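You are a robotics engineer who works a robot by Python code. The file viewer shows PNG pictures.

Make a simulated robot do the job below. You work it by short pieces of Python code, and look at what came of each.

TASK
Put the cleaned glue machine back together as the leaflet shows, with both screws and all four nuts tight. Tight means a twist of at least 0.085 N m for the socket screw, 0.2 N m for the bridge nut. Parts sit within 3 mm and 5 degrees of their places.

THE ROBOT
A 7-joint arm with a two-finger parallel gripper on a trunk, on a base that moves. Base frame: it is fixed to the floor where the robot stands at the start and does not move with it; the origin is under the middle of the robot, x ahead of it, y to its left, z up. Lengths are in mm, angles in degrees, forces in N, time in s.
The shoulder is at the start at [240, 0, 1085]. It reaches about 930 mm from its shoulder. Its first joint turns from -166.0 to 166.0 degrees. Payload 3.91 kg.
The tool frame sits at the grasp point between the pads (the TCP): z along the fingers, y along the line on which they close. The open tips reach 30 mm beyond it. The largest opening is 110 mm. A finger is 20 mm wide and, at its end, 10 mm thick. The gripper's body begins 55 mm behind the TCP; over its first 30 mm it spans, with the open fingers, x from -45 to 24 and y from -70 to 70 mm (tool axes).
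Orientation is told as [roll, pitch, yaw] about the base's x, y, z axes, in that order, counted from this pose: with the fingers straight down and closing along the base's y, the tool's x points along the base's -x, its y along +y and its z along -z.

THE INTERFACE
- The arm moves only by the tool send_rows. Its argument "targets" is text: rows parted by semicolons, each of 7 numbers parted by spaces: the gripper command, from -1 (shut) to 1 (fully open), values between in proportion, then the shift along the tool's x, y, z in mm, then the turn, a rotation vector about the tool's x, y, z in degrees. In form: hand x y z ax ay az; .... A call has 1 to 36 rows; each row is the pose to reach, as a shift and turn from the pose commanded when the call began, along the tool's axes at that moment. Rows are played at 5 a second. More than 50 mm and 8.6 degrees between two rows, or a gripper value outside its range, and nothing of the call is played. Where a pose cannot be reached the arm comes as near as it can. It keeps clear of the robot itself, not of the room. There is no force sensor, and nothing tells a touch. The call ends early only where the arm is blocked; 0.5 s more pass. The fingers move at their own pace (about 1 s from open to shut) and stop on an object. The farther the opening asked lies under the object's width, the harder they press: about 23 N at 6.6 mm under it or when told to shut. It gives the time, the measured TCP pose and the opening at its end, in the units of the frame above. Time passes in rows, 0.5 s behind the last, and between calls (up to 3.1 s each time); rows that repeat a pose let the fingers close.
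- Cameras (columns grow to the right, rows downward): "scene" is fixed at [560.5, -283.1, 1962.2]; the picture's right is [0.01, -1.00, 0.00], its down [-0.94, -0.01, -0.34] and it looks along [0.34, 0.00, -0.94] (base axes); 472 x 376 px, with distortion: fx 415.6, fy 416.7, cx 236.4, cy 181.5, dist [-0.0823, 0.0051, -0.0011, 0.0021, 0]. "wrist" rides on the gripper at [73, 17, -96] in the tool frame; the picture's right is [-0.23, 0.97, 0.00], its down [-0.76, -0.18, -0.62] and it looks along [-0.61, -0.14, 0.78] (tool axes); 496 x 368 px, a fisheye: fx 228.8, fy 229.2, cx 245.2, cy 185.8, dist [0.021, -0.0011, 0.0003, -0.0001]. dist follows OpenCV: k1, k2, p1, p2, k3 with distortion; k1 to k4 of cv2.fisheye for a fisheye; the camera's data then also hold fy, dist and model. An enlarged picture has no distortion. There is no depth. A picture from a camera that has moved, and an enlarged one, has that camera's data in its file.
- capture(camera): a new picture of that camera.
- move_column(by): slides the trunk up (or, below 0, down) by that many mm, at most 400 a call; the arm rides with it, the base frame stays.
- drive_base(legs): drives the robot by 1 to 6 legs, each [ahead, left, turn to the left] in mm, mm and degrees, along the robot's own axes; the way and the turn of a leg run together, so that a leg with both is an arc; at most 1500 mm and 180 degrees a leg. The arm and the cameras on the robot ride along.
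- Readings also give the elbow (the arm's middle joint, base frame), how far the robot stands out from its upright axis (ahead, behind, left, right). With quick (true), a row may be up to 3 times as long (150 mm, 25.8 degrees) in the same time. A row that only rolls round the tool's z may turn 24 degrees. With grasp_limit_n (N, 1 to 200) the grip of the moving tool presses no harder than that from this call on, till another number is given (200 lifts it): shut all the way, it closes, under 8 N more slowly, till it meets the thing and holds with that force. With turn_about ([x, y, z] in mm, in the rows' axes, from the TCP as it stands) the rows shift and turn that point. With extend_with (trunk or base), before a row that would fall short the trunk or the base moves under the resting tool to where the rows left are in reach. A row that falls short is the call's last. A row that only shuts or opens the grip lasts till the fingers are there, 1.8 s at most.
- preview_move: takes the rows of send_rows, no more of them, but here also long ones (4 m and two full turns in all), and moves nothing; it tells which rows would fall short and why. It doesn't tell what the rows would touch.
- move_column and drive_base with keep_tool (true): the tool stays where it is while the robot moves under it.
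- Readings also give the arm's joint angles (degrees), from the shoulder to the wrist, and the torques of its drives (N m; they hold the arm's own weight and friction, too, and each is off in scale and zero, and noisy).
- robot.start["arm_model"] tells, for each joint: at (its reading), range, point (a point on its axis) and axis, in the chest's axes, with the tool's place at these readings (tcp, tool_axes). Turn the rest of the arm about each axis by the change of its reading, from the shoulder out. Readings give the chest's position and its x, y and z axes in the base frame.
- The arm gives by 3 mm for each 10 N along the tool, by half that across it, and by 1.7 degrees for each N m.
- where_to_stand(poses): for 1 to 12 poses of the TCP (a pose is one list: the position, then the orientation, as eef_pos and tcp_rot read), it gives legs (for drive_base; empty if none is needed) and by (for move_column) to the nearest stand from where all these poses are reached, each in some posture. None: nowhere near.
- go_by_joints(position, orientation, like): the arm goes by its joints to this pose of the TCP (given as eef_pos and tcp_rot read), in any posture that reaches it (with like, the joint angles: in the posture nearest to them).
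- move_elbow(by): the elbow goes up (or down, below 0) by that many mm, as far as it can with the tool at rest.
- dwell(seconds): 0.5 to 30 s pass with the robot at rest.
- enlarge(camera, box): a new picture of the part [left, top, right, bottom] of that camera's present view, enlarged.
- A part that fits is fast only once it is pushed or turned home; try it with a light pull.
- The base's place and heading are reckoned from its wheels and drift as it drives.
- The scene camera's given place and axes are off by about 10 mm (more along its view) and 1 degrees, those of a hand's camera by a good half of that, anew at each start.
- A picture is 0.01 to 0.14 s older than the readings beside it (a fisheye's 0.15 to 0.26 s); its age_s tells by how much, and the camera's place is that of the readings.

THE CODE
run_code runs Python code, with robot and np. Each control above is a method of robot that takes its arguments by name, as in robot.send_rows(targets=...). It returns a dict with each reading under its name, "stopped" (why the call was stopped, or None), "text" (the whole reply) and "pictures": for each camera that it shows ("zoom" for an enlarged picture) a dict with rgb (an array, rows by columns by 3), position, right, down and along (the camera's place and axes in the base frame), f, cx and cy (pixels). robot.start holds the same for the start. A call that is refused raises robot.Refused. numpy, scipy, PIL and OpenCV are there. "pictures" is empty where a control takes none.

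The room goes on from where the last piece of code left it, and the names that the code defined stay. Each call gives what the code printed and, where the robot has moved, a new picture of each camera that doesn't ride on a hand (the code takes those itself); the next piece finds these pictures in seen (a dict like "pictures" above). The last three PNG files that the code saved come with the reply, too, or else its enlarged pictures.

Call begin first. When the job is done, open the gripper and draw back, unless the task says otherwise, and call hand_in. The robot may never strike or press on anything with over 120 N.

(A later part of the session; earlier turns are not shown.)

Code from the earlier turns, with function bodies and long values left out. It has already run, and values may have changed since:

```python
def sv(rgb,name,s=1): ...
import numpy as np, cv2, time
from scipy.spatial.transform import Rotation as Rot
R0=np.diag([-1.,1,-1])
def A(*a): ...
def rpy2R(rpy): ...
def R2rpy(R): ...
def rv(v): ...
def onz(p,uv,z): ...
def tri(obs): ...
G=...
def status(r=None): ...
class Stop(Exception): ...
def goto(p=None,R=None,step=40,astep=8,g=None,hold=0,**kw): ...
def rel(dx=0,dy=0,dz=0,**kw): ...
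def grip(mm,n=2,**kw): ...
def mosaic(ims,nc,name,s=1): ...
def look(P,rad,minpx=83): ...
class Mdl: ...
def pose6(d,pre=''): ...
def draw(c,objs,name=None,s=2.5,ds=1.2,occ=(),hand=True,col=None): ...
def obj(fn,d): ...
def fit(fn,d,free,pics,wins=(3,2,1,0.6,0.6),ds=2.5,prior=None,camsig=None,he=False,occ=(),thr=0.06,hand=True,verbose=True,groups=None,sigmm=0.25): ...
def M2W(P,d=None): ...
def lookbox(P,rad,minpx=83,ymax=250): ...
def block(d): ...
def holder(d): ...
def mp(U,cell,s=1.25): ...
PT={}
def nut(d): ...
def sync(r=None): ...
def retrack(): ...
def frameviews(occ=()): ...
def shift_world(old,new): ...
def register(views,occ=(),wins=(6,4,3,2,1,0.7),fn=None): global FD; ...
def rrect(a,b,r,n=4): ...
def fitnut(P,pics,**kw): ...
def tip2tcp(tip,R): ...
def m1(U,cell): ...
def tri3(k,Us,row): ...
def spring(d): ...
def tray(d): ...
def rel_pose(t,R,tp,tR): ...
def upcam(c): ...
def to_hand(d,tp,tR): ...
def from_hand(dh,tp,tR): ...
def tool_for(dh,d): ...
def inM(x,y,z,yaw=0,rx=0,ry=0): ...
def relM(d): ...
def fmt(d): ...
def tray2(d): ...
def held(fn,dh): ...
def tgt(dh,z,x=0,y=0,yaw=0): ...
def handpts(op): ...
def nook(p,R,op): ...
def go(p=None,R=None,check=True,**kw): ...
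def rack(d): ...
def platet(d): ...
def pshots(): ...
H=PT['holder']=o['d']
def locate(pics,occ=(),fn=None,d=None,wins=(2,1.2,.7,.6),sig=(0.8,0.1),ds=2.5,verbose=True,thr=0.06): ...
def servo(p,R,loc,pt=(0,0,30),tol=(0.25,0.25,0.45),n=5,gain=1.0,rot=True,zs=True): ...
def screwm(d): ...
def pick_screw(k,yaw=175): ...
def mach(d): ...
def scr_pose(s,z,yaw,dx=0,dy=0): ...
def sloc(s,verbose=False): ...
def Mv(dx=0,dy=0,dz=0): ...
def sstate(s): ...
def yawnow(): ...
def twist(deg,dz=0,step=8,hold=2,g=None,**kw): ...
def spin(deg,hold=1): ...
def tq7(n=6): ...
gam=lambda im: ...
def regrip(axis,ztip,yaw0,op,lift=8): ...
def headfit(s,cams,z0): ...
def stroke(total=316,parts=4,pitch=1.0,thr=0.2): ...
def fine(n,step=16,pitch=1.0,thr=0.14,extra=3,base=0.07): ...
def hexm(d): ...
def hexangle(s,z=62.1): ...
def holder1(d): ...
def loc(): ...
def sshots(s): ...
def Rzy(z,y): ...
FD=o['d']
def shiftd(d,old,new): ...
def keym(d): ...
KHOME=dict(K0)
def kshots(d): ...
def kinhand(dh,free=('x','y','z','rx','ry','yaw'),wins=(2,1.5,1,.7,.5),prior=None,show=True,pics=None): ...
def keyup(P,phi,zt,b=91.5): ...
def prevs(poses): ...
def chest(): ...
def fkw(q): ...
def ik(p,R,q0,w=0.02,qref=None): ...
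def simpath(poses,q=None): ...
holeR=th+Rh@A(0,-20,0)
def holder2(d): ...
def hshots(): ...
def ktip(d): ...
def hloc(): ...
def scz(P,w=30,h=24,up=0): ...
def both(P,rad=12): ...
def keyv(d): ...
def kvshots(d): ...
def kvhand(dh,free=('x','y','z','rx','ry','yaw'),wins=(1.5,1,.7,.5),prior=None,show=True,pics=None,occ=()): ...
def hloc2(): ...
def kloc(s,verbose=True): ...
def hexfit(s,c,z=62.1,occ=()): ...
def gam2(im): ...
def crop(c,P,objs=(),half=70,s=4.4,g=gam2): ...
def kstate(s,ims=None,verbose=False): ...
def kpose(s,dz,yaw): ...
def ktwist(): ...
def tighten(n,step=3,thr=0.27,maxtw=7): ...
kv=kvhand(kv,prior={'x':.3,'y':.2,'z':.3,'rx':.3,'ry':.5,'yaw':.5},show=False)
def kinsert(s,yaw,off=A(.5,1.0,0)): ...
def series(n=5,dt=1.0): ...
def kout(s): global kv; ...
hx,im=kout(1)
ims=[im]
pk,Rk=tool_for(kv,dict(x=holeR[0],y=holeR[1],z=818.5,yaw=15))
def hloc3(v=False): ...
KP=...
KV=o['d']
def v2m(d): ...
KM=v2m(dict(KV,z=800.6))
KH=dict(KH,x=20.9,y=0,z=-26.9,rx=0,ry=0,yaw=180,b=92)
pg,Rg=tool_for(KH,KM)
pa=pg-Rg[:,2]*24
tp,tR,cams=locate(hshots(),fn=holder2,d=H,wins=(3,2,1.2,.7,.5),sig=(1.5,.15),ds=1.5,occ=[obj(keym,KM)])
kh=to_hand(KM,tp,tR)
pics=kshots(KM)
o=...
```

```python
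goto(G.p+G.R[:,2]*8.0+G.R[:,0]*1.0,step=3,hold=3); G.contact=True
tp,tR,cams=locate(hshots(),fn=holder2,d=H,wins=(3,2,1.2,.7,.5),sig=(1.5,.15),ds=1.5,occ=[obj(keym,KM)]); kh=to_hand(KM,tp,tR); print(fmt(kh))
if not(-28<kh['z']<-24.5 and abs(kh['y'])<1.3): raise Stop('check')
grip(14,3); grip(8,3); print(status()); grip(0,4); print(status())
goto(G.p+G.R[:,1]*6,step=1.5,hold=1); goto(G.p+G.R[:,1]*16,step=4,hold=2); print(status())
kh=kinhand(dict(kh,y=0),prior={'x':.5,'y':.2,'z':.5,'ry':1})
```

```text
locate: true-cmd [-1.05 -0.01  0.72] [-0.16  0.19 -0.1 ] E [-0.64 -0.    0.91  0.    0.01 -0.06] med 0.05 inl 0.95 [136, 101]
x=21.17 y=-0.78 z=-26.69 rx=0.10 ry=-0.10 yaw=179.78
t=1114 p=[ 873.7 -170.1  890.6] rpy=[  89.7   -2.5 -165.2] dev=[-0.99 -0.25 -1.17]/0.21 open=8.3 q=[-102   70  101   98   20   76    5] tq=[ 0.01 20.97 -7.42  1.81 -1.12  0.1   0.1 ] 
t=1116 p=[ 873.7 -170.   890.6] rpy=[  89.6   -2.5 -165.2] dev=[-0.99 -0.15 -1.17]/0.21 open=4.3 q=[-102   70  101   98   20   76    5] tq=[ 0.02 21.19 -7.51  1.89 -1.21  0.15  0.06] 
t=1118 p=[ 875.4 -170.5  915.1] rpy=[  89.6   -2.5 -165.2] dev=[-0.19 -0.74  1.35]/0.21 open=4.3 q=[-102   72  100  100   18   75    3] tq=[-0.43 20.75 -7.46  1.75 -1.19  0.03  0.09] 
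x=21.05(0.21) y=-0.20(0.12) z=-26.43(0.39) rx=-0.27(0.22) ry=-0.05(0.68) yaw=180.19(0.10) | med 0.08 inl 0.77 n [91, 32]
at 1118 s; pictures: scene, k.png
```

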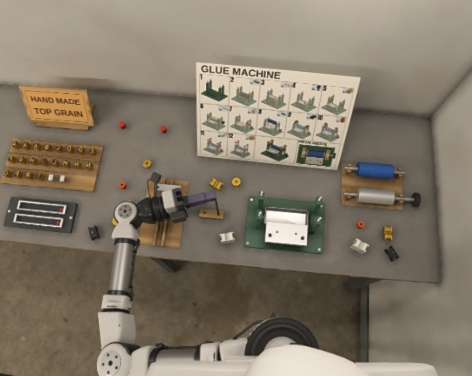

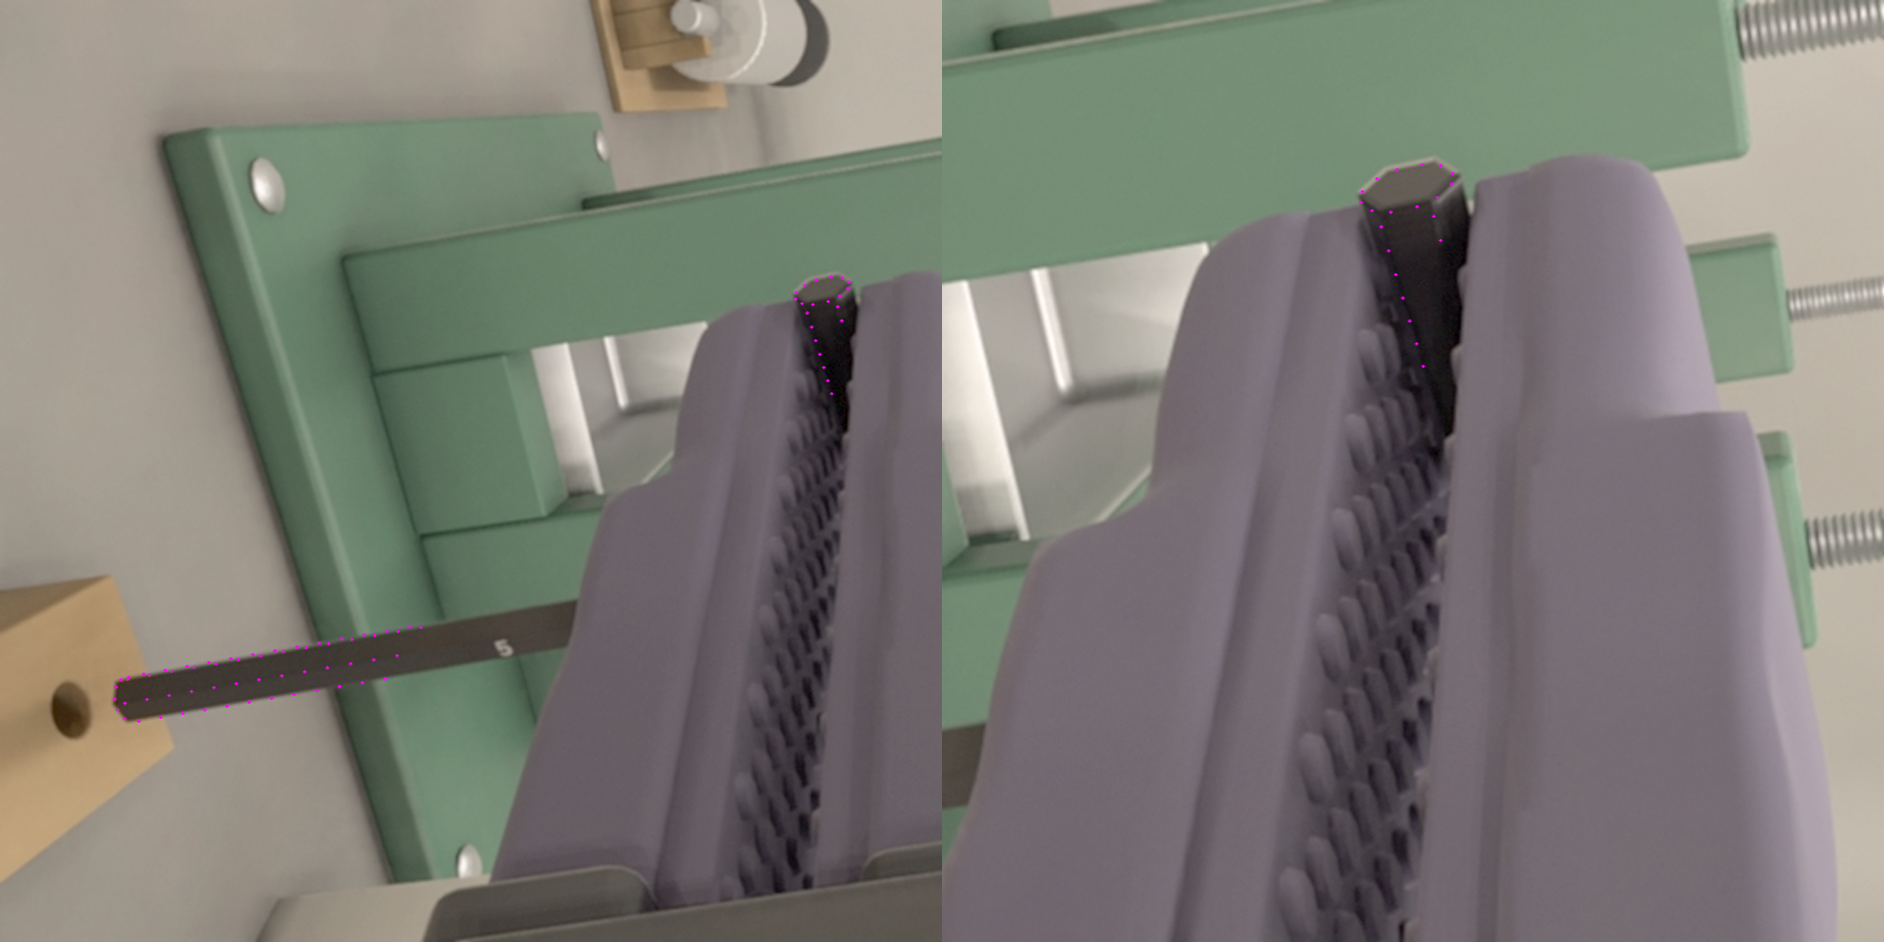

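```python
G.contact=False
go(G.p+A(0,0,90),step=25); go([862,-172,1020],195,astep=5); go([840,-220,1030],100,step=30); go([820,-330,1040],14.6,step=30); print(status())
kh=kinhand(kh,prior={'x':.5,'y':.2,'z':.5,'ry':1},show=False)
ph,Rh_=tool_for(dict(kh,rx=0,ry=0),KHOME); print(ph,R2rpy(Rh_))
go([930,-560,1030],step=30); go([ph[0]-10,ph[1]+10,980],Rh_,step=30); go(A(ph[0],ph[1],860),step=25); go(A(ph[0],ph[1],835),step=6); print(status())
kh=kinhand(kh,prior={'x':.5,'y':.2,'z':.5,'ry':1},show=False)
G.contact=True; goto(A(ph[0],ph[1],830.0),step=1.5,hold=3); print(status())
grip(8,4); grip(14,3); grip(22,2); rel(dz=25,step=6,hold=2); G.contact=False; go(G.p+A(0,0,40))
KQ=[look([1088,-755,802],50),look([1072,-718,802],24)]
o=fit(keym,KHOME,['x','y','yaw'],KQ,wins=(3,2,1.5,1,.7,.5),ds=1,thr=0.05,sigmm=.15); print(fmt(KHOME))
mosaic([draw(dict(c,rgb=gam(c['rgb'])),[obj(keym,KHOME)],None,1.25,ds=1.5) for c in o['cams']],2,'k.png')
```

```text
t=1130 p=[ 819.  -331.5 1040.7] rpy=[ 0.1  0.1 14.5] dev=[-1.   -1.44  0.69]/0.17 open=4.3 q=[-72 103  66 132  64  98 100] tq=[-0.27 17.7  -6.3  -2.2  -0.06  0.02  0.01] 
x=21.13(0.21) y=-0.23(0.12) z=-26.45(0.38) rx=-0.44(0.22) ry=0.55(0.66) yaw=180.18(0.10) | med 0.09 inl 0.83 n [91, 32]
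[1063.14 -718.59  828.95] [ 0.   0.  14.4]
t=1138 p=[1061.4 -718.6  835. ] rpy=[ 0.1  0.1 14.5] dev=[-1.7  -0.04  0.02]/0.16 open=4.3 q=[  8  91 100  53  83  83 105] tq=[-0.26 33.58 -6.24 -1.06 -0.07  0.05  0.15] 
x=21.01(0.21) y=-0.18(0.12) z=-26.56(0.40) rx=-0.46(0.23) ry=1.04(0.67) yaw=180.33(0.10) | med 0.11 inl 0.85 n [93, 32]
t=1139 p=[1063.4 -718.2  829.9] rpy=[ 0.1  0.1 14.5] dev=[ 0.26  0.39 -0.1 ]/0.16 open=4.3 q=[  8  91 100  53  83  82 105] tq=[-0.12 33.88 -6.09 -1.04 -0.07 -0.02  0.1 ] 
x=1082.42(0.04) y=-712.55(0.03) yaw=-164.99(0.06) | med 0.10 inl 0.74 n [256, 194]
x=1083.67 y=-713.55 z=802.50 yaw=-165.41
at 1145 s; pictures: scene, k.png
```

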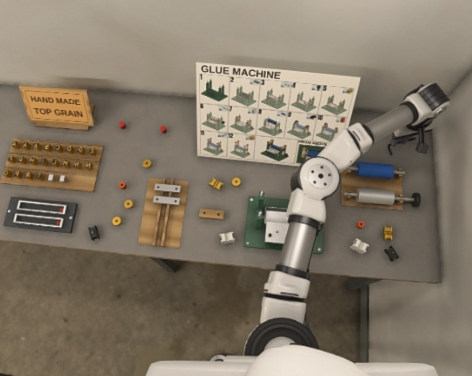

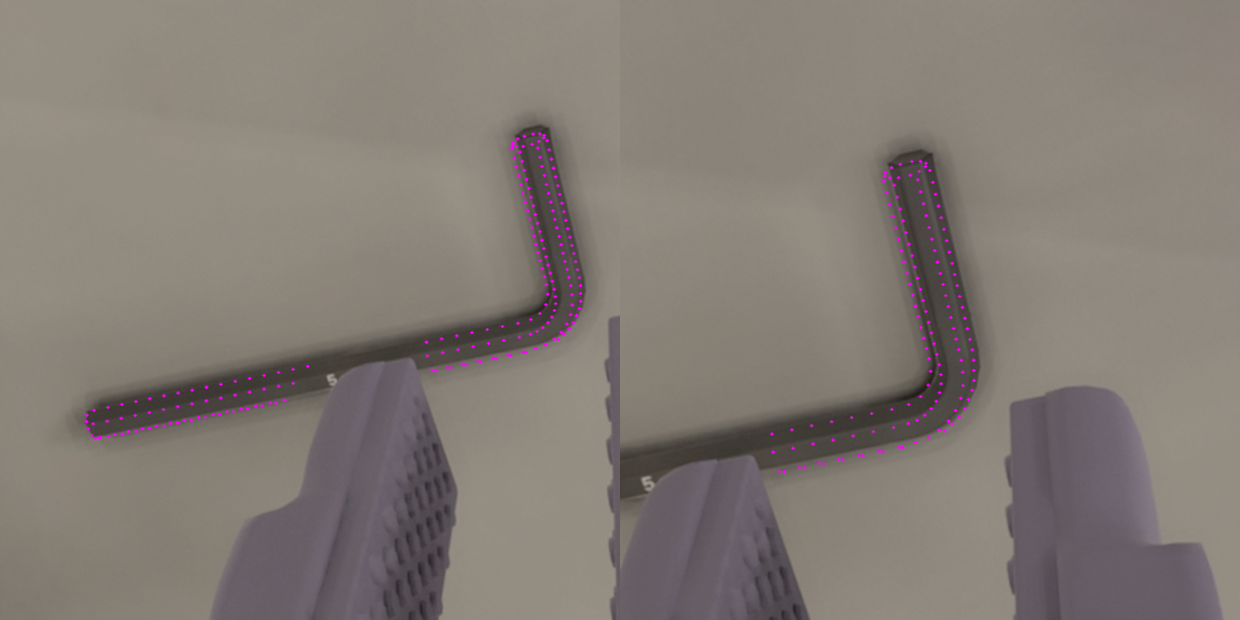

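```python
grip(100,3)
RP=[]
go([1040,-700,990],10)
for p,y in (([985,-655,965],0),([930,-655,965],90),([910,-670,965],175)):
    go(p,y); print(status(),G.r['elbow'])
    RP+=[lookbox([[903,-560,835],[903,-790,835]],25),lookbox([[986,-570,835],[986,-745,835]],25)]
mosaic([gam(c['rgb']) for c in RP],3,'k.png',1.25)
```

```text
t=1149 p=[ 985.6 -654.6  965.8] rpy=[-0.2  0.   0.1] dev=[0.56 0.37 0.73]/0.21 open=100.0 q=[-10 104  92  84  76  89 106] tq=[ 0.41 26.58 -7.31 -1.21 -0.15  0.12  0.1 ]  [853.5, -318.1, 1163.1]
t=1152 p=[ 930.2 -654.9  964. ] rpy=[ 0.  -0.1 90. ] dev=[ 0.19  0.09 -0.91]/0.09 open=100.0 q=[-12 109  95  95  71  84   8] tq=[ 0.03 24.83 -7.4  -2.1  -0.07  0.04  0.15]  [845.9, -304.0, 1199.1]
t=1155 p=[ 910.  -668.8  964.6] rpy=[  0.1  -0.2 174.8] dev=[-0.    1.19 -0.4 ]/0.29 open=100.0 q=[-10 111  96  97  70  82 -79] tq=[-0.25 23.38 -7.64 -2.07 -0.03 -0.01  0.12]  [841.3, -316.6, 1208.3]
at 1155 s; pictures: scene, k.png
```

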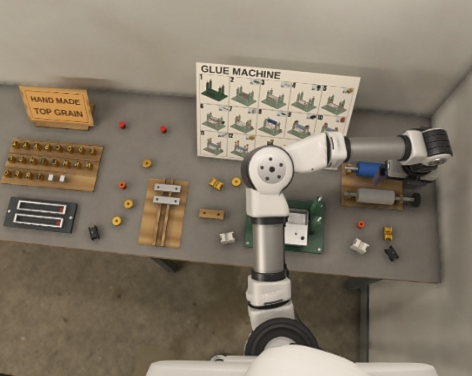

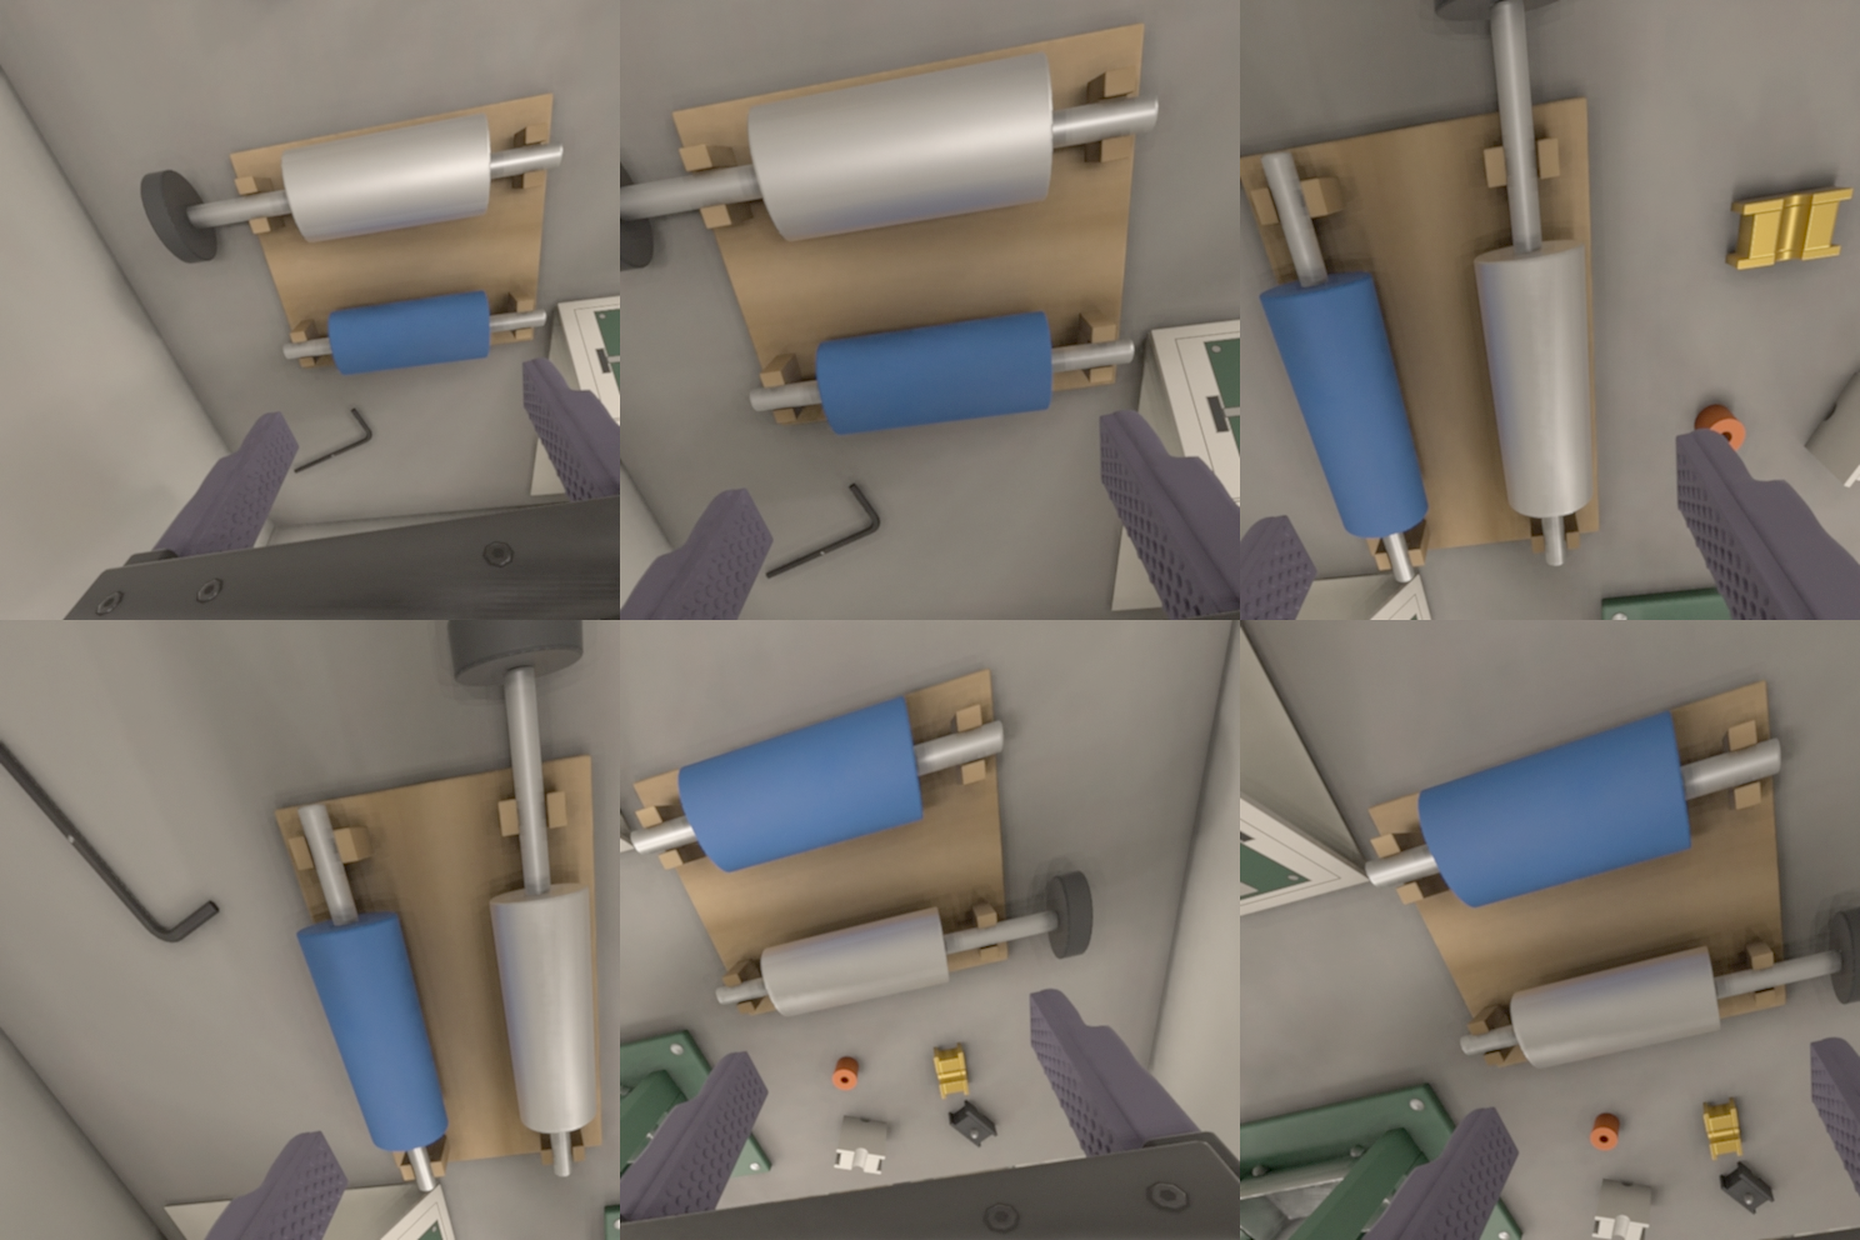

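```python
def roller(d):
    m=Mdl(); L=d['L']/2
    m.cyl(0,0,d['R'],-L,L,ax='y'); m.cyl(0,0,d['r'],L,d['s1'],ax='y',ends=(0,1)); m.cyl(0,0,d['r'],-d['s0'],-L,ax='y',ends=(0 if d.get('Rk') else 1,0))
    if d.get('Rk'): m.cyl(0,0,d['Rk'],-d['s0']-d['tk'],-d['s0'],ax='y')
    return m
def U(i,u,v): return (RP[i],((u-620*(i%3))/1.25,(v-620*(i//3))/1.25))
print('steel left end',tri([U(0,561,153),U(2,1554,560),U(4,720,996)]))
print('steel knob root',tri([U(0,190,215),U(3,520,674),U(4,1055,920)]))
print('blue left end',tri([U(1,1131,350),U(3,426,1185),U(5,1372,875)]))
print('blue right end',tri([U(1,754,400),U(3,314,810),U(5,1778,755)]))
print('blue body right',tri([U(3,343,920),U(5,1680,783)]))
```

```text
steel left end (array([ 918.16, -558.18,  827.55]), array([0.88, 1.15, 0.29]))
steel knob root (array([ 900.31, -758.5 ,  831.06]), array([1.1 , 0.48, 0.71]))
blue left end (array([ 998.99, -565.2 ,  827.33]), array([0.65, 1.11, 0.58]))
blue right end (array([ 982.46, -741.65,  830.22]), array([0.17, 0.64, 0.59]))
blue body right (array([ 986.82, -704.8 ,  830.26]), array([0.92, 0.92]))
at 1155 s; pictures: none, as the robot has not moved
```

```python
RS=dict(x=910.3,y=-646,z=829,yaw=-5,L=104,R=21,r=5,s1=88.5,s0=113,Rk=22,tk=14)
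RB=dict(x=990.7,y=-653.4,z=829,yaw=-5.3,L=104,R=21,r=5,s1=88.5,s0=88.5)
o=fit(roller,RB,['x','y','z','yaw','L','R'],RP,wins=(5,4,3,2),ds=2,camsig=(.5,.1),occ=[obj(roller,RS)]); o=fit(roller,o['d'],['x','y','z','yaw','L','R','r','s1','s0'],RP,wins=(2,1.5,1,.7),ds=1.5,camsig=(.5,.1),occ=[obj(roller,RS)]); RB=o['d']
o=fit(roller,RS,['x','y','z','yaw','L','R','s0','Rk','tk'],RP,wins=(5,4,3,2),ds=2,camsig=(.5,.1),occ=[obj(roller,RB)]); o=fit(roller,o['d'],['x','y','z','yaw','L','R','r','s1','s0','Rk','tk'],RP,wins=(2,1.5,1,.7),ds=1.5,camsig=(.5,.1),occ=[obj(roller,RB)]); RS=o['d']
mosaic([draw(dict(c,rgb=gam(c['rgb'])),[obj(roller,RS),obj(roller,RB)],None,1.25,ds=1.5) for c in o['cams']],3,'k.png')
```

```text
x=990.54(0.32) y=-654.16(0.31) z=828.52(0.32) yaw=-4.94(0.06) L=100.25(0.07) R=21.01(0.02) | med 0.14 inl 0.84 n [191, 196, 210, 208, 197, 197]
x=990.61(0.48) y=-654.27(0.37) z=828.26(1.50) yaw=-4.93(0.06) L=100.17(0.63) R=21.04(0.14) r=5.13(0.04) s1=88.55(0.57) s0=88.39(0.56) | med 0.12 inl 0.85 n [226, 227, 239, 238, 224, 225]
x=910.43(0.32) y=-647.04(0.31) z=828.52(0.37) yaw=-4.92(0.06) L=100.47(0.11) R=20.16(0.03) s0=112.69(0.13) Rk=20.70(0.04) tk=11.64(0.10) | med 0.13 inl 0.85 n [291, 225, 244, 281, 290, 259]
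x=910.37(0.35) y=-647.25(0.40) z=828.05(1.49) yaw=-4.93(0.06) L=100.71(0.63) R=20.20(0.13) r=5.13(0.04) s1=88.49(0.56) s0=113.13(0.71) Rk=20.80(0.14) tk=11.49(0.14) | med 0.10 inl 0.86 n [302, 237, 246, 290, 300, 269]
at 1155 s; pictures: k.png
```

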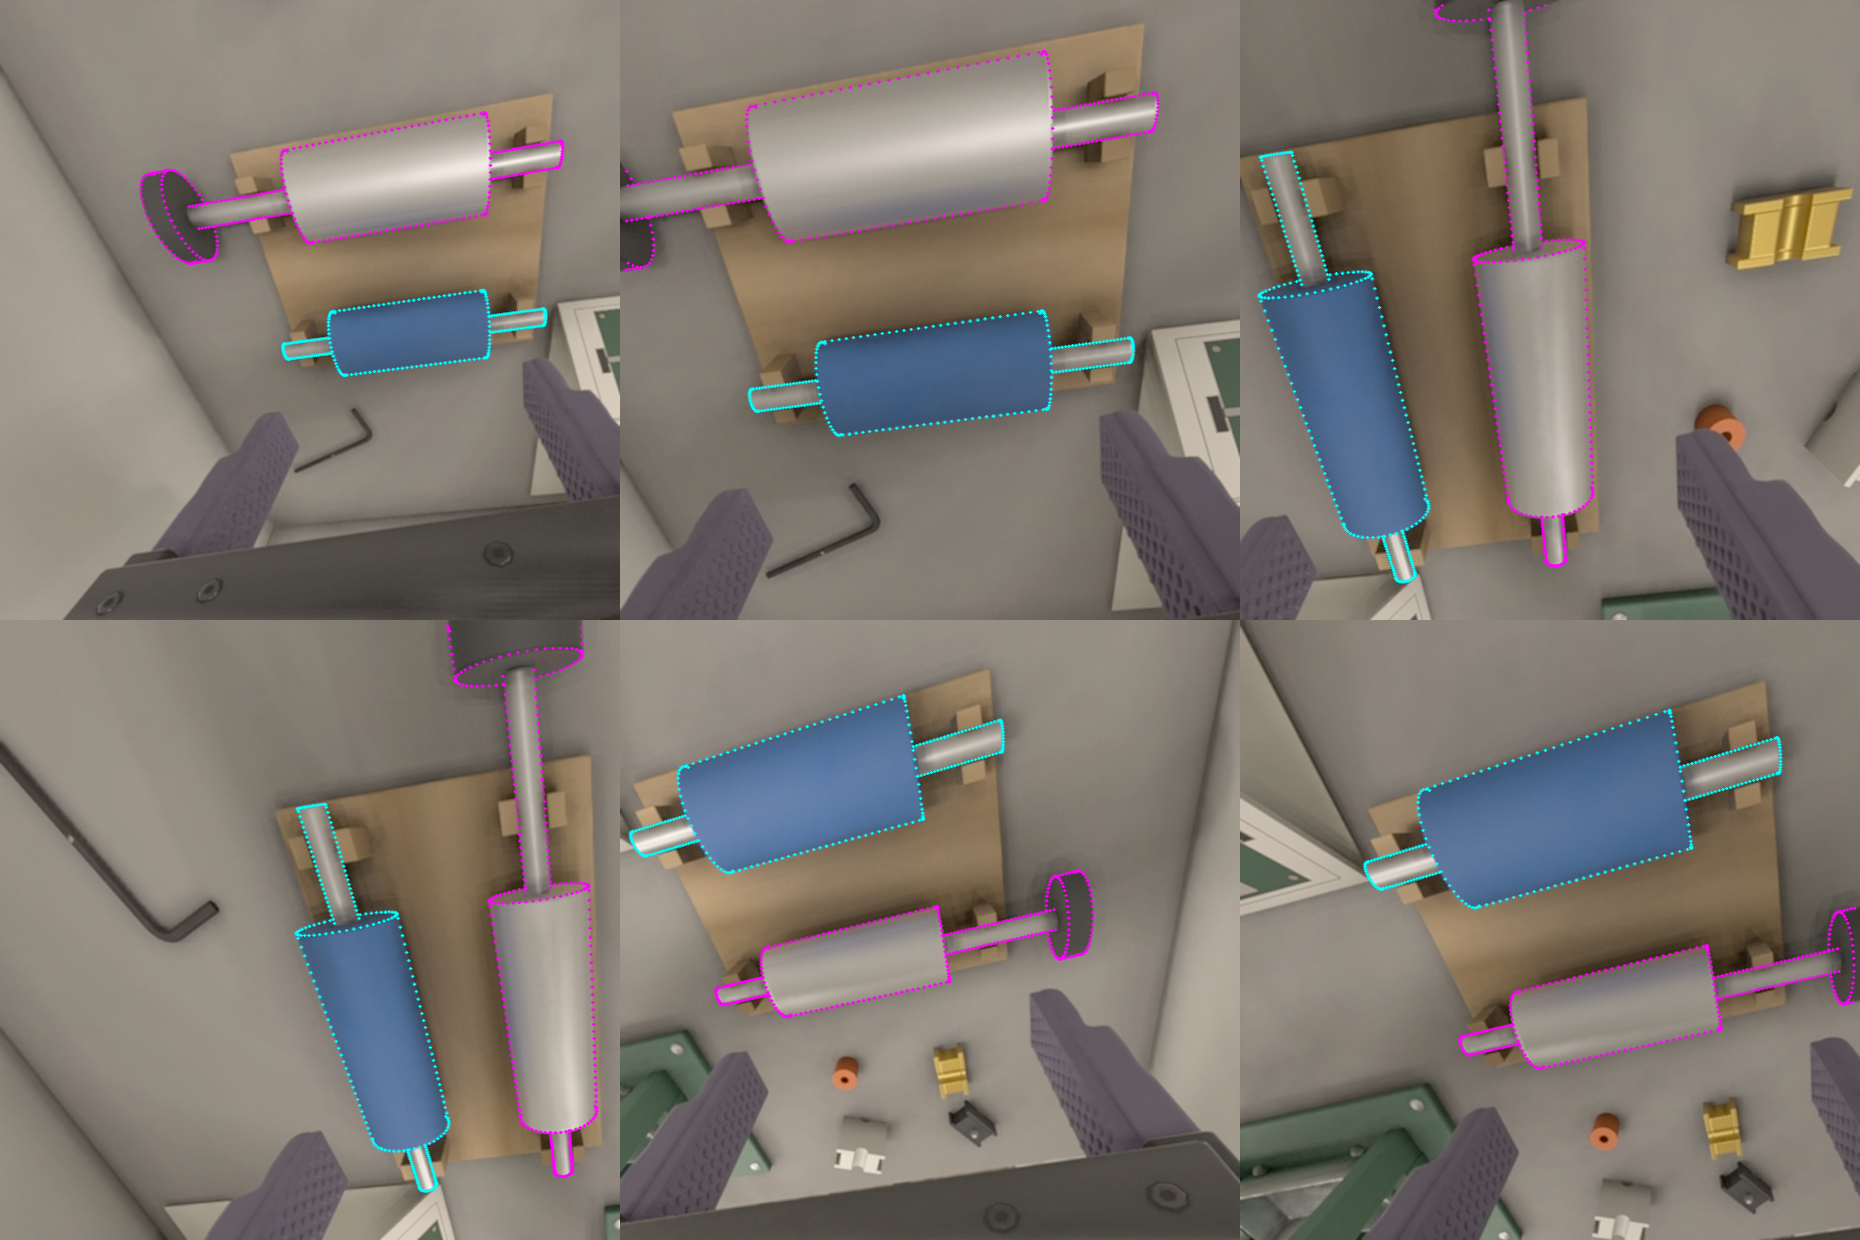

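```python
RM=pose6(FD)[1]
def leanR(th,yaw): return rv([0,0,yaw])@rv([0,th,0])@R0
print(leanR(50,0))
q=np.array(G.r['joint angles'],float)
for th in (45,50,55):
  for s in (1,-1):
    Rl=leanR(th,FD['yaw']); pts=[tip2tcp(M2W([-5,s*75,z]),Rl) for z in (175,39)]
    ps=[(A(880,-500,1040),rpy2R([0,0,90])),(M2W([0,s*75,230]),rpy2R([0,0,-5])),(pts[0],Rl),(pts[1],Rl)]
    print(th,s,prevs(ps)); simpath(ps)
```

```text
[[-0.64  0.   -0.77]
 [ 0.    1.    0.  ]
 [ 0.77  0.   -0.64]]
45 1 every row is in reach
   q [-39 106  74 116  69  97   9] err 0.0 elbow [ 794. -154. 1187.] wrist [ 880. -500. 1245.]
   q [-63  88  60 127  73 115 118] err 0.0 elbow [ 695.  -35. 1083.] wrist [ 853. -317. 1245.]
   q [-52 108  95 100  41 115 133] err 0.0 elbow [ 743.  -94. 1191.] wrist [1013. -331. 1151.]
   q [-49  97 106 101  54 106 136] err 0.0 elbow [ 763.  -92. 1118.] wrist [1013. -331. 1015.]
45 -1 every row is in reach
   q [-39 106  74 116  69  97   9] err 0.0 elbow [ 794. -154. 1187.] wrist [ 880. -500. 1245.]
   q [-41  93  64 125  72 110  97] err 0.0 elbow [ 797. -132. 1113.] wrist [ 840. -467. 1245.]
   q [-34  94  83  99  42 115 107] err 0.0 elbow [ 821. -170. 1108.] wrist [1001. -481. 1151.]
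   q [-34  83  94  99  57 108 114] err 0.0 elbow [ 818. -169. 1037.] wrist [1001. -481. 1015.]
50 1 every row is in reach
   q [-39 106  74 116  69  97   9] err 0.0 elbow [ 794. -154. 1187.] wrist [ 880. -500. 1245.]
   q [-63  88  60 127  73 115 118] err 0.0 elbow [ 695.  -35. 1083.] wrist [ 853. -317. 1245.]
   q [-49 112 102  98  37 115 138] err 0.0 elbow [ 751. -111. 1210.] wrist [1027. -332. 1136.]
   q [-46 101 112  97  49 106 140] err 0.0 elbow [ 776. -109. 1134.] wrist [1027. -332. 1000.]
50 -1 every row is in reach
   q [-39 106  74 116  69  97   9] err 0.0 elbow [ 794. -154. 1187.] wrist [ 880. -500. 1245.]
   q [-41  93  64 125  72 110  97] err 0.0 elbow [ 797. -132. 1113.] wrist [ 840. -467. 1245.]
   q [-33  96  87  96  38 115 110] err 0.0 elbow [ 823. -175. 1119.] wrist [1014. -482. 1136.]
   q [-33  85  98  96  52 108 117] err 0.0 elbow [ 824. -178. 1047.] wrist [1014. -482. 1000.]
55 1 every row is in reach
   q [-39 106  74 116  69  97   9] err 0.0 elbow [ 794. -154. 1187.] wrist [ 880. -500. 1245.]
   q [-63  88  60 127  73 115 118] err 0.0 elbow [ 695.  -35. 1083.] wrist [ 853. -317. 1245.]
   q [-45 116 110  95  32 115 143] err 0.0 elbow [ 759. -134. 1230.] wrist [1040. -333. 1120.]
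   q [-41 104 119  93  43 106 144] err 0.0 elbow [ 790. -132. 1151.] wrist [1040. -333.  983.]
55 -1 every row is in reach
   q [-39 106  74 116  69  97   9] err 0.0 elbow [ 794. -154. 1187.] wrist [ 880. -500. 1245.]
   q [-41  93  64 125  72 110  97] err 0.0 elbow [ 797. -132. 1113.] wrist [ 840. -467. 1245.]
   q [-32  98  92  94  33 115 113] err 0.0 elbow [ 825. -183. 1132.] wrist [1027. -483. 1120.]
   q [-31  88 102  92  46 108 120] err 0.0 elbow [ 830. -189. 1059.] wrist [1027. -483.  984.]
at 1155 s; pictures: scene
```

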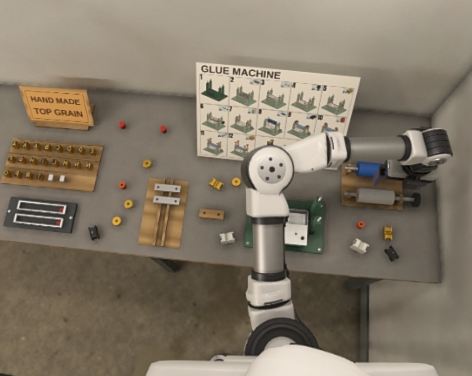

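```python
print({k:{a:round(float(b),1) for a,b in d.items()} for k,d in PT.items()})
grip(50,2)
BP=[]
for p,y in (([810,-685,910],175),([800,-680,910],90)):
    go(A(p[0],p[1],965),y); go(p,y); print(status(),G.r['elbow'])
    BP+=[look([805,-687,808],28),look([745,-689,808],28),look([770,-591,825],36)]
mosaic([gam(c['rgb']) for c in BP],3,'k.png',1.25)
```

```text
{'whtL': {'x': 787.8, 'y': -228.9, 'z': 799.7, 'yaw': 100.6, 'h': 41.8, 'L': 38.1, 'l': 30.2, 'W': 20.7, 'w': 14.7, 'gb': 5.2, 'db': 5.2, 'gt': 5.3, 'dt': 5.3}, 'brsL': {'x': 950.3, 'y': -192.8, 'z': 799.5, 'yaw': 59.4, 'h': 15.7, 'L': 37.9, 'l': 30.1, 'W': 20.6, 'w': 14.7, 'gb': 5.0, 'db': 0.0, 'gt': 5.3, 'dt': 5.4}, 'nutD': {'x': 957.6, 'y': -251.7, 'z': 813.4, 'yaw': 18.1, 't': 9.1, 'D': 24.7, 'r': 3.3}, 'plate': {'x': 846.6, 'y': -392.6, 'z': 872.9, 'yaw': -5.2, 'x0': -82.0, 'x1': -27.0, 'Y': 55.0, 't': 4.0, 'r1': 3.5, 'r2': 3.0, 'rx': -0.0, 'ry': -0.9}, 'bar2': {'x': 897.2, 'y': -50.8, 'z': 819.7, 'yaw': 84.6, 'L': 75.8, 'W': 19.8, 't': 6.0, 'xs': 27.0, 'r': 3.6}, 'bar1': {'x': 934.8, 'y': -51.4, 'z': 819.6, 'yaw': 85.0, 'L': 75.8, 'W': 19.8, 't': 6.0, 'xs': 27.0, 'r': 3.6}, 'holder': {'x': 858.2, 'y': -181.7, 'z': 816.0, 'yaw': -4.8, 'W': 23.9, 'L': 70.0, 't': 15.6, 'sx0': 0.0, 'sx1': 0.1, 'sy0': -20.0, 'sy1': 19.9, 'r': 4.8, 'hh': 5.8}, 'nutA': {'x': 886.8, 'y': 61.6, 'z': 813.3, 'yaw': 5.3, 't': 9.1, 'D': 24.7, 'r': 3.3}, 'tray': {'x': 846.3, 'y': -392.0, 'z': 809.8, 'yaw': -4.9, 'W': 48.0, 'L': 120.5, 't': 1.3, 'r': 5.0, 'h': 30.0, 'rx': 0.0, 'ry': 0.0}, 'blkL': {'x': 799.7, 'y': 155.3, 'z': 799.9, 'yaw': -159.8, 'h': 16.2, 'L': 38.0, 'l': 30.1, 'W': 20.5, 'w': 15.0, 'gb': 5.3, 'db': 5.3, 'gt': 5.3, 'dt': 0.0, 'ph': 8.0, 'pr': 3.0, 'pt': 1.3}, 'sprL': {'x': 942.6, 'y': 85.2, 'z': 799.9, 'yaw': 0.2,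 'h': 19.5, 'R': 9.0, 'r': 3.3}, 'nutC': {'x': 835.5, 'y': 91.2, 'z': 813.2, 'yaw': 8.5, 't': 9.1, 'D': 24.7, 'r': 3.3}, 'nutB': {'x': 1013.5, 'y': 18.2, 'z': 813.3, 'yaw': 13.6, 't': 9.1, 'D': 24.7, 'r': 3.3}, 'whtR': {'x': 770.0, 'y': -590.2, 'z': 799.9, 'yaw': 60.3, 'h': 41.8, 'L': 38.1, 'l': 30.2, 'W': 20.7, 'w': 14.7, 'gb': 5.2, 'db': 5.2, 'gt': 5.3, 'dt': 5.3, 'rx': 0.0, 'ry': 0.0}, 'sprR': {'x': 832.7, 'y': -601.2, 'z': 799.9, 'yaw': 0.2, 'h': 19.5, 'R': 9.0, 'r': 3.3}}
t=1159 p=[ 809.3 -685.3  909.6] rpy=[  0.1  -0.2 174.8] dev=[-0.65 -0.3  -0.39]/0.29 open=49.5 q=[ -7 107  97 112  77  78 -97] tq=[-0.1  22.7  -7.34 -1.38 -0.03  0.    0.08]  [850.3, -328.9, 1180.0]
t=1163 p=[ 799.2 -680.9  910.4] rpy=[ 0.1  0.3 89.8] dev=[-0.75 -0.84  0.34]/0.36 open=49.5 q=[ -9 100  92 114  81  84 -15] tq=[-0.13 22.49 -7.67 -0.7  -0.03 -0.04  0.07]  [859.9, -325.0, 1146.6]
at 1163 s; pictures: scene, k.png
```

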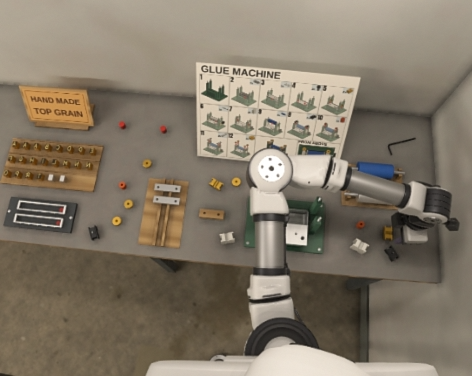

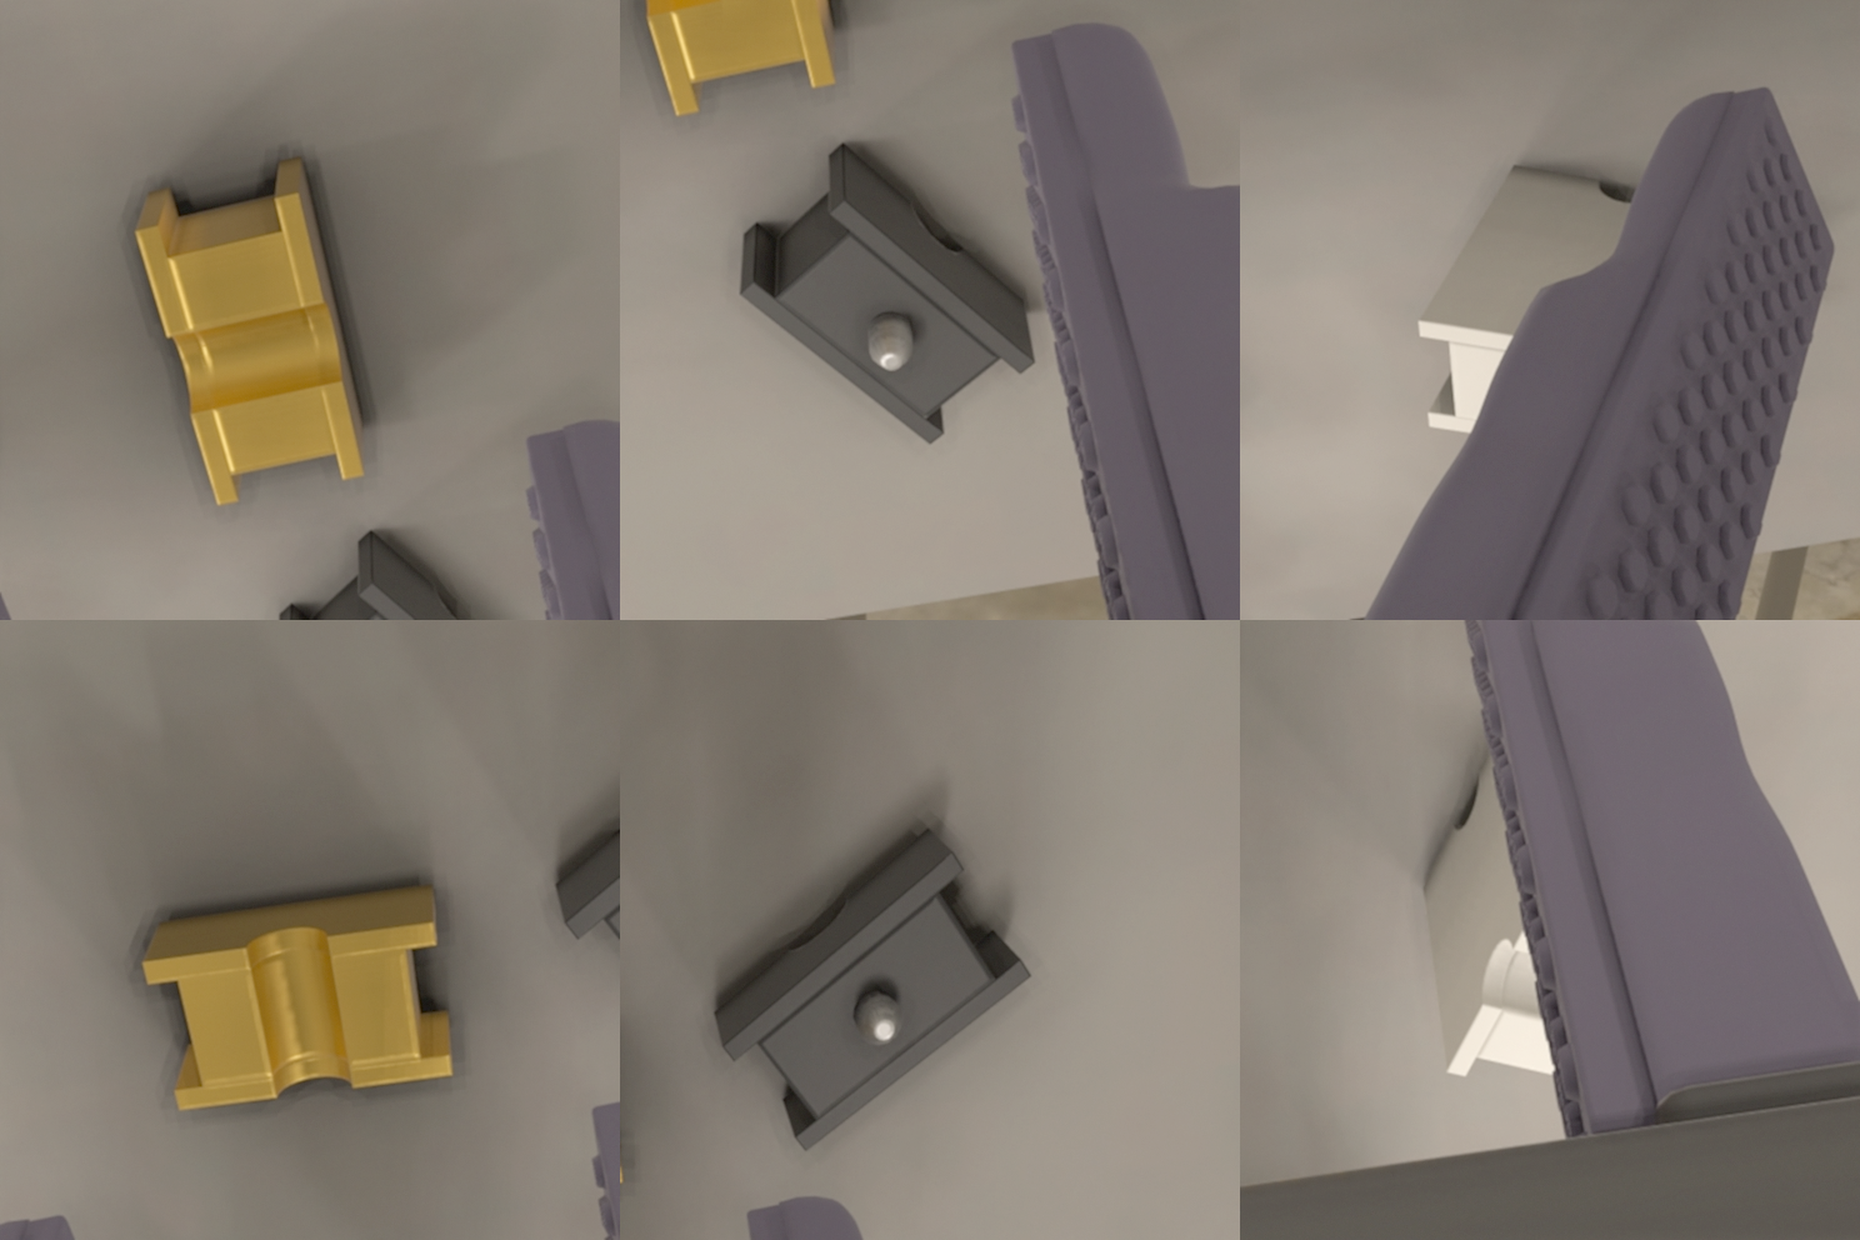

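```python
def U(i,u,v): return (BP[i],((u-620*(i%3))/1.25,(v-620*(i//3))/1.25))
def corners(i,pts,z): 
    P=np.array([onz(*U(i,*p),z) for p in pts]); c=P.mean(0); d=(P[1]+P[2]-P[0]-P[3]); return c,np.degrees(np.arctan2(d[1],d[0]))
cb,yb=corners(3,[(143,962),(434,923),(452,1073),(180,1108)],816); ck,yk=corners(4,[(725,1046),(953,852),(1030,975),(806,1148)],816); print(cb,yb,ck,yk)
def fitblock(d,pics,free=('x','y','yaw'),wins=(2.5,1.5,1,.7,.5),occ=(),**kw):
    o=fit(block,d,list(free),pics,wins=wins,ds=1.2,camsig=(.4,.08),thr=.04,sigmm=.18,occ=occ,**kw); return o
o1=fitblock(dict(PT['brsL'],x=cb[0],y=cb[1],z=800,yaw=yb%360,h=16),[BP[0],BP[3]]); PT['brsR']=o1['d']
o2=fitblock(dict(PT['blkL'],x=ck[0],y=ck[1],z=800,yaw=yk,h=16),[BP[1],BP[4]]); PT['blkR']=o2['d']
mosaic([draw(dict(c,rgb=gam(c['rgb'])),[obj(block,o['d'])],None,.95,ds=1.5) for o in (o1,o2) for c in o['cams']],4,'k.png')
TH=52
def leangrip(d,flip=0,th=TH,tipx=-4.5,tipz=14.5):
    """tool pose for a leaning grip: the hand stands on the block's +x side"""
    dd=dict(d,yaw=d['yaw']+flip); t,R=pose6(dd); Rt=R@leanR(th,0); return tip2tcp(t+R@A(tipx,0,tipz),Rt),Rt,dd
pg,Rg,dd=leangrip(PT['brsR']); print(pg,R2rpy(Rg),Rg[:,2])
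ps=[(A(810,-685,965),rpy2R([0,0,170])),(pg+A(0,0,90),Rg),(pg,Rg)]; print(prevs(ps)); simpath(ps)
P=handpts(40)@Rg.T+pg; print(P[P[:,2].argsort()[:40]][::3])
```

```text
[ 808.18 -680.53  816.  ] 175.01785627382935 [ 750.16 -685.58  816.  ] -151.3453548646805
x=808.13(0.30) y=-680.39(0.30) yaw=175.04(0.10) | med 0.04 inl 0.98 n [255, 272]
x=750.19(0.31) y=-685.27(0.31) yaw=-151.37(0.11) | med 0.06 inl 0.94 n [250, 218]
[ 789.06 -678.74  832.97] [  0.    52.   175.04] [ 0.79 -0.07 -0.62]
every row is in reach
   q [ -9 110  91 110  71  82 -91] err 0.0 elbow [ 842. -327. 1208.] wrist [ 810. -685. 1170.]
   q [   9  119  111  134  118   94 -140] err 0.0 elbow [ 815. -426. 1247.] wrist [ 628. -665. 1049.]
   q [  15  109  123  130  129   95 -147] err 0.0 elbow [ 830. -462. 1181.] wrist [ 628. -665.  959.]
[[ 808.21 -660.33  806.62]
 [ 804.04 -708.4   806.62]
 [ 808.44 -657.59  806.62]
 [ 809.16 -649.37  806.62]
 [ 796.66 -702.23  812.78]
 [ 800.83 -654.17  812.78]
 [ 796.19 -707.71  812.78]
 [ 814.82 -655.38  814.5 ]
 [ 814.58 -658.12  814.5 ]
 [ 810.65 -703.45  814.5 ]
 [ 786.66 -712.16  817.36]
 [ 786.27 -716.64  817.36]
 [ 792.06 -649.89  817.36]
 [ 787.82 -698.71  817.36]]
at 1163 s; pictures: scene, k.png
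```

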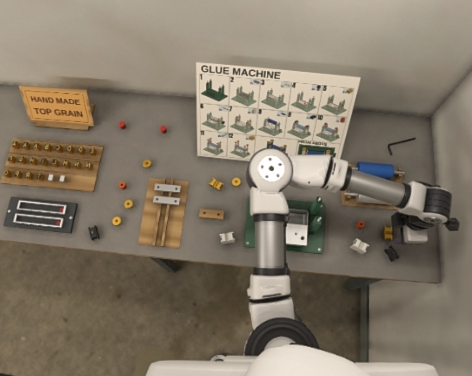

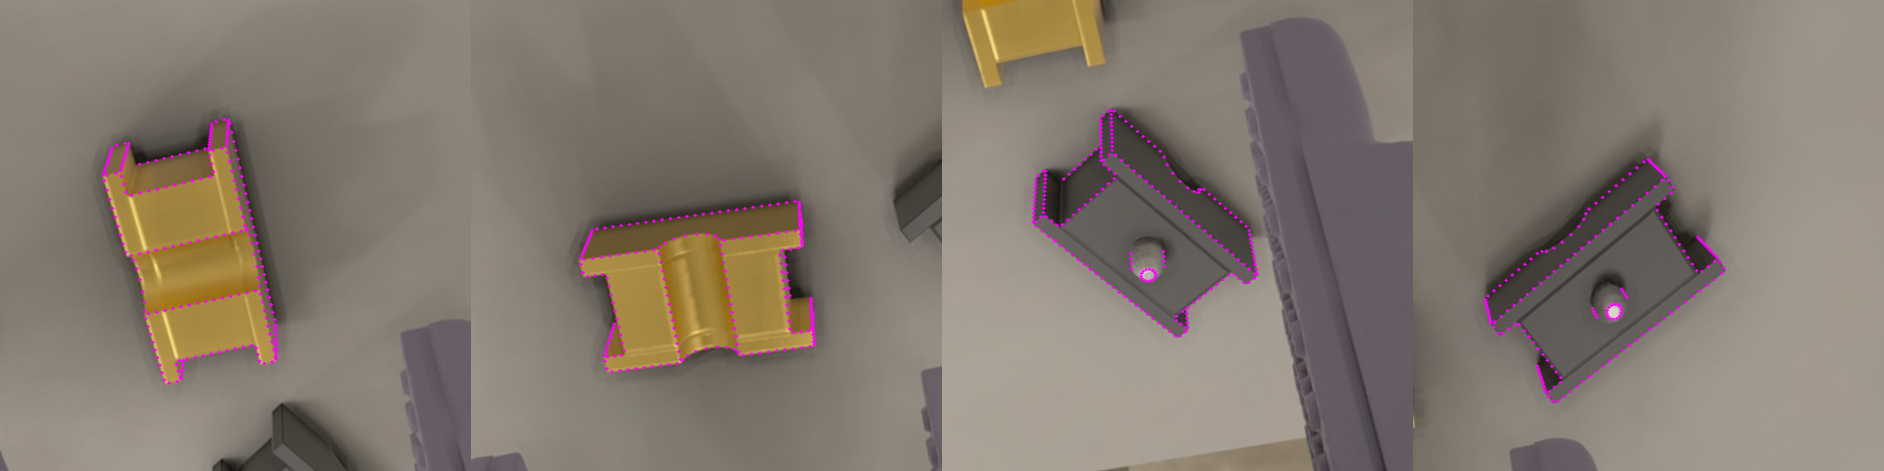

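```python
grip(36,2); go([810,-685,965],175); go(pg+A(0,0,100),Rg,astep=6); print(status(),G.r['elbow'])
go(pg+A(0,0,25),Rg,step=20); print(status(),G.r['elbow'])
def bshot(d,rad=27): t,R=pose6(d); return look(t+R@A(0,0,d['h']/2),rad)
def bhand(dh,free=('x','y','z','rx','ry','yaw'),wins=(2,1.5,1,.7,.5),prior=None,show=True,pic=None,occ=(),fn=None):
    fn=fn or block; pic=pic or bshot(from_hand(dh,G.p,G.R)); G.bp=pic
    o=fit(fn,dh,list(free),[upcam(pic)],wins=wins,ds=1,thr=0.04,sigmm=.15,prior=prior,occ=occ)
    G.im=draw(dict(o['cams'][0],rgb=gam(pic['rgb'])),[obj(fn,o['d'])],None,1.25,ds=1.5,occ=occ)
    if show: sv(G.im,'k.png')
    return o['d']
want=to_hand(dd,pg,Rg); print('want',fmt(want))
bh=bhand(to_hand(dd,G.p,G.R),('x','y','z'),show=False); print(fmt(from_hand(bh,G.p,G.R)))
go(pg+(pose6(from_hand(bh,G.p,G.R))[0]-pose6(dd)[0])*A(.7,.7,0),Rg,step=6); print(status())
bh=bhand(to_hand(dd,G.p,G.R),('x','y','z')); print(fmt(bh))
```

```text
t=1169 p=[ 788.3 -678.8  934.9] rpy=[  0.4  52.  175.3] dev=[-0.71 -0.08  1.84]/0.24 open=35.6 q=[   5  113  105  134  121  100 -136] tq=[-0.1  19.16 -6.1  -1.15  0.53  0.42  0.19]  [832.3, -406.7, 1212.1]
t=1172 p=[ 790.  -676.7  856.2] rpy=[  0.4  52.  175.3] dev=[ 0.93  2.02 -1.73]/0.25 open=35.6 q=[  10  105  116  132  130  100 -141] tq=[ 0.02 21.2  -5.81 -0.2   0.61  0.48  0.04]  [843.8, -435.1, 1162.2]
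want x=14.20 y=0.00 z=-35.38 rx=-0.00 ry=-52.00 yaw=0.00
x=33.60(0.15) y=2.06(0.04) z=-49.22(0.21) | med 0.05 inl 0.96 n [279]
x=806.93 y=-682.34 z=801.15 rx=0.00 ry=0.00 yaw=175.04
t=1174 p=[ 789.8 -677.9  833.1] rpy=[  0.4  52.1 175.2] dev=[1.54 2.16 0.12]/0.30 open=35.6 q=[  11  103  119  130  133  100 -142] tq=[ 0.11 21.26 -5.72 -0.05  0.55  0.51  0.04] 
x=14.26(0.16) y=-0.63(0.07) z=-34.96(0.25) | med 0.07 inl 0.79 n [229]
x=14.26 y=-0.63 z=-34.96 rx=-0.00 ry=-52.00 yaw=-0.00
at 1174 s; pictures: scene, k.png
```

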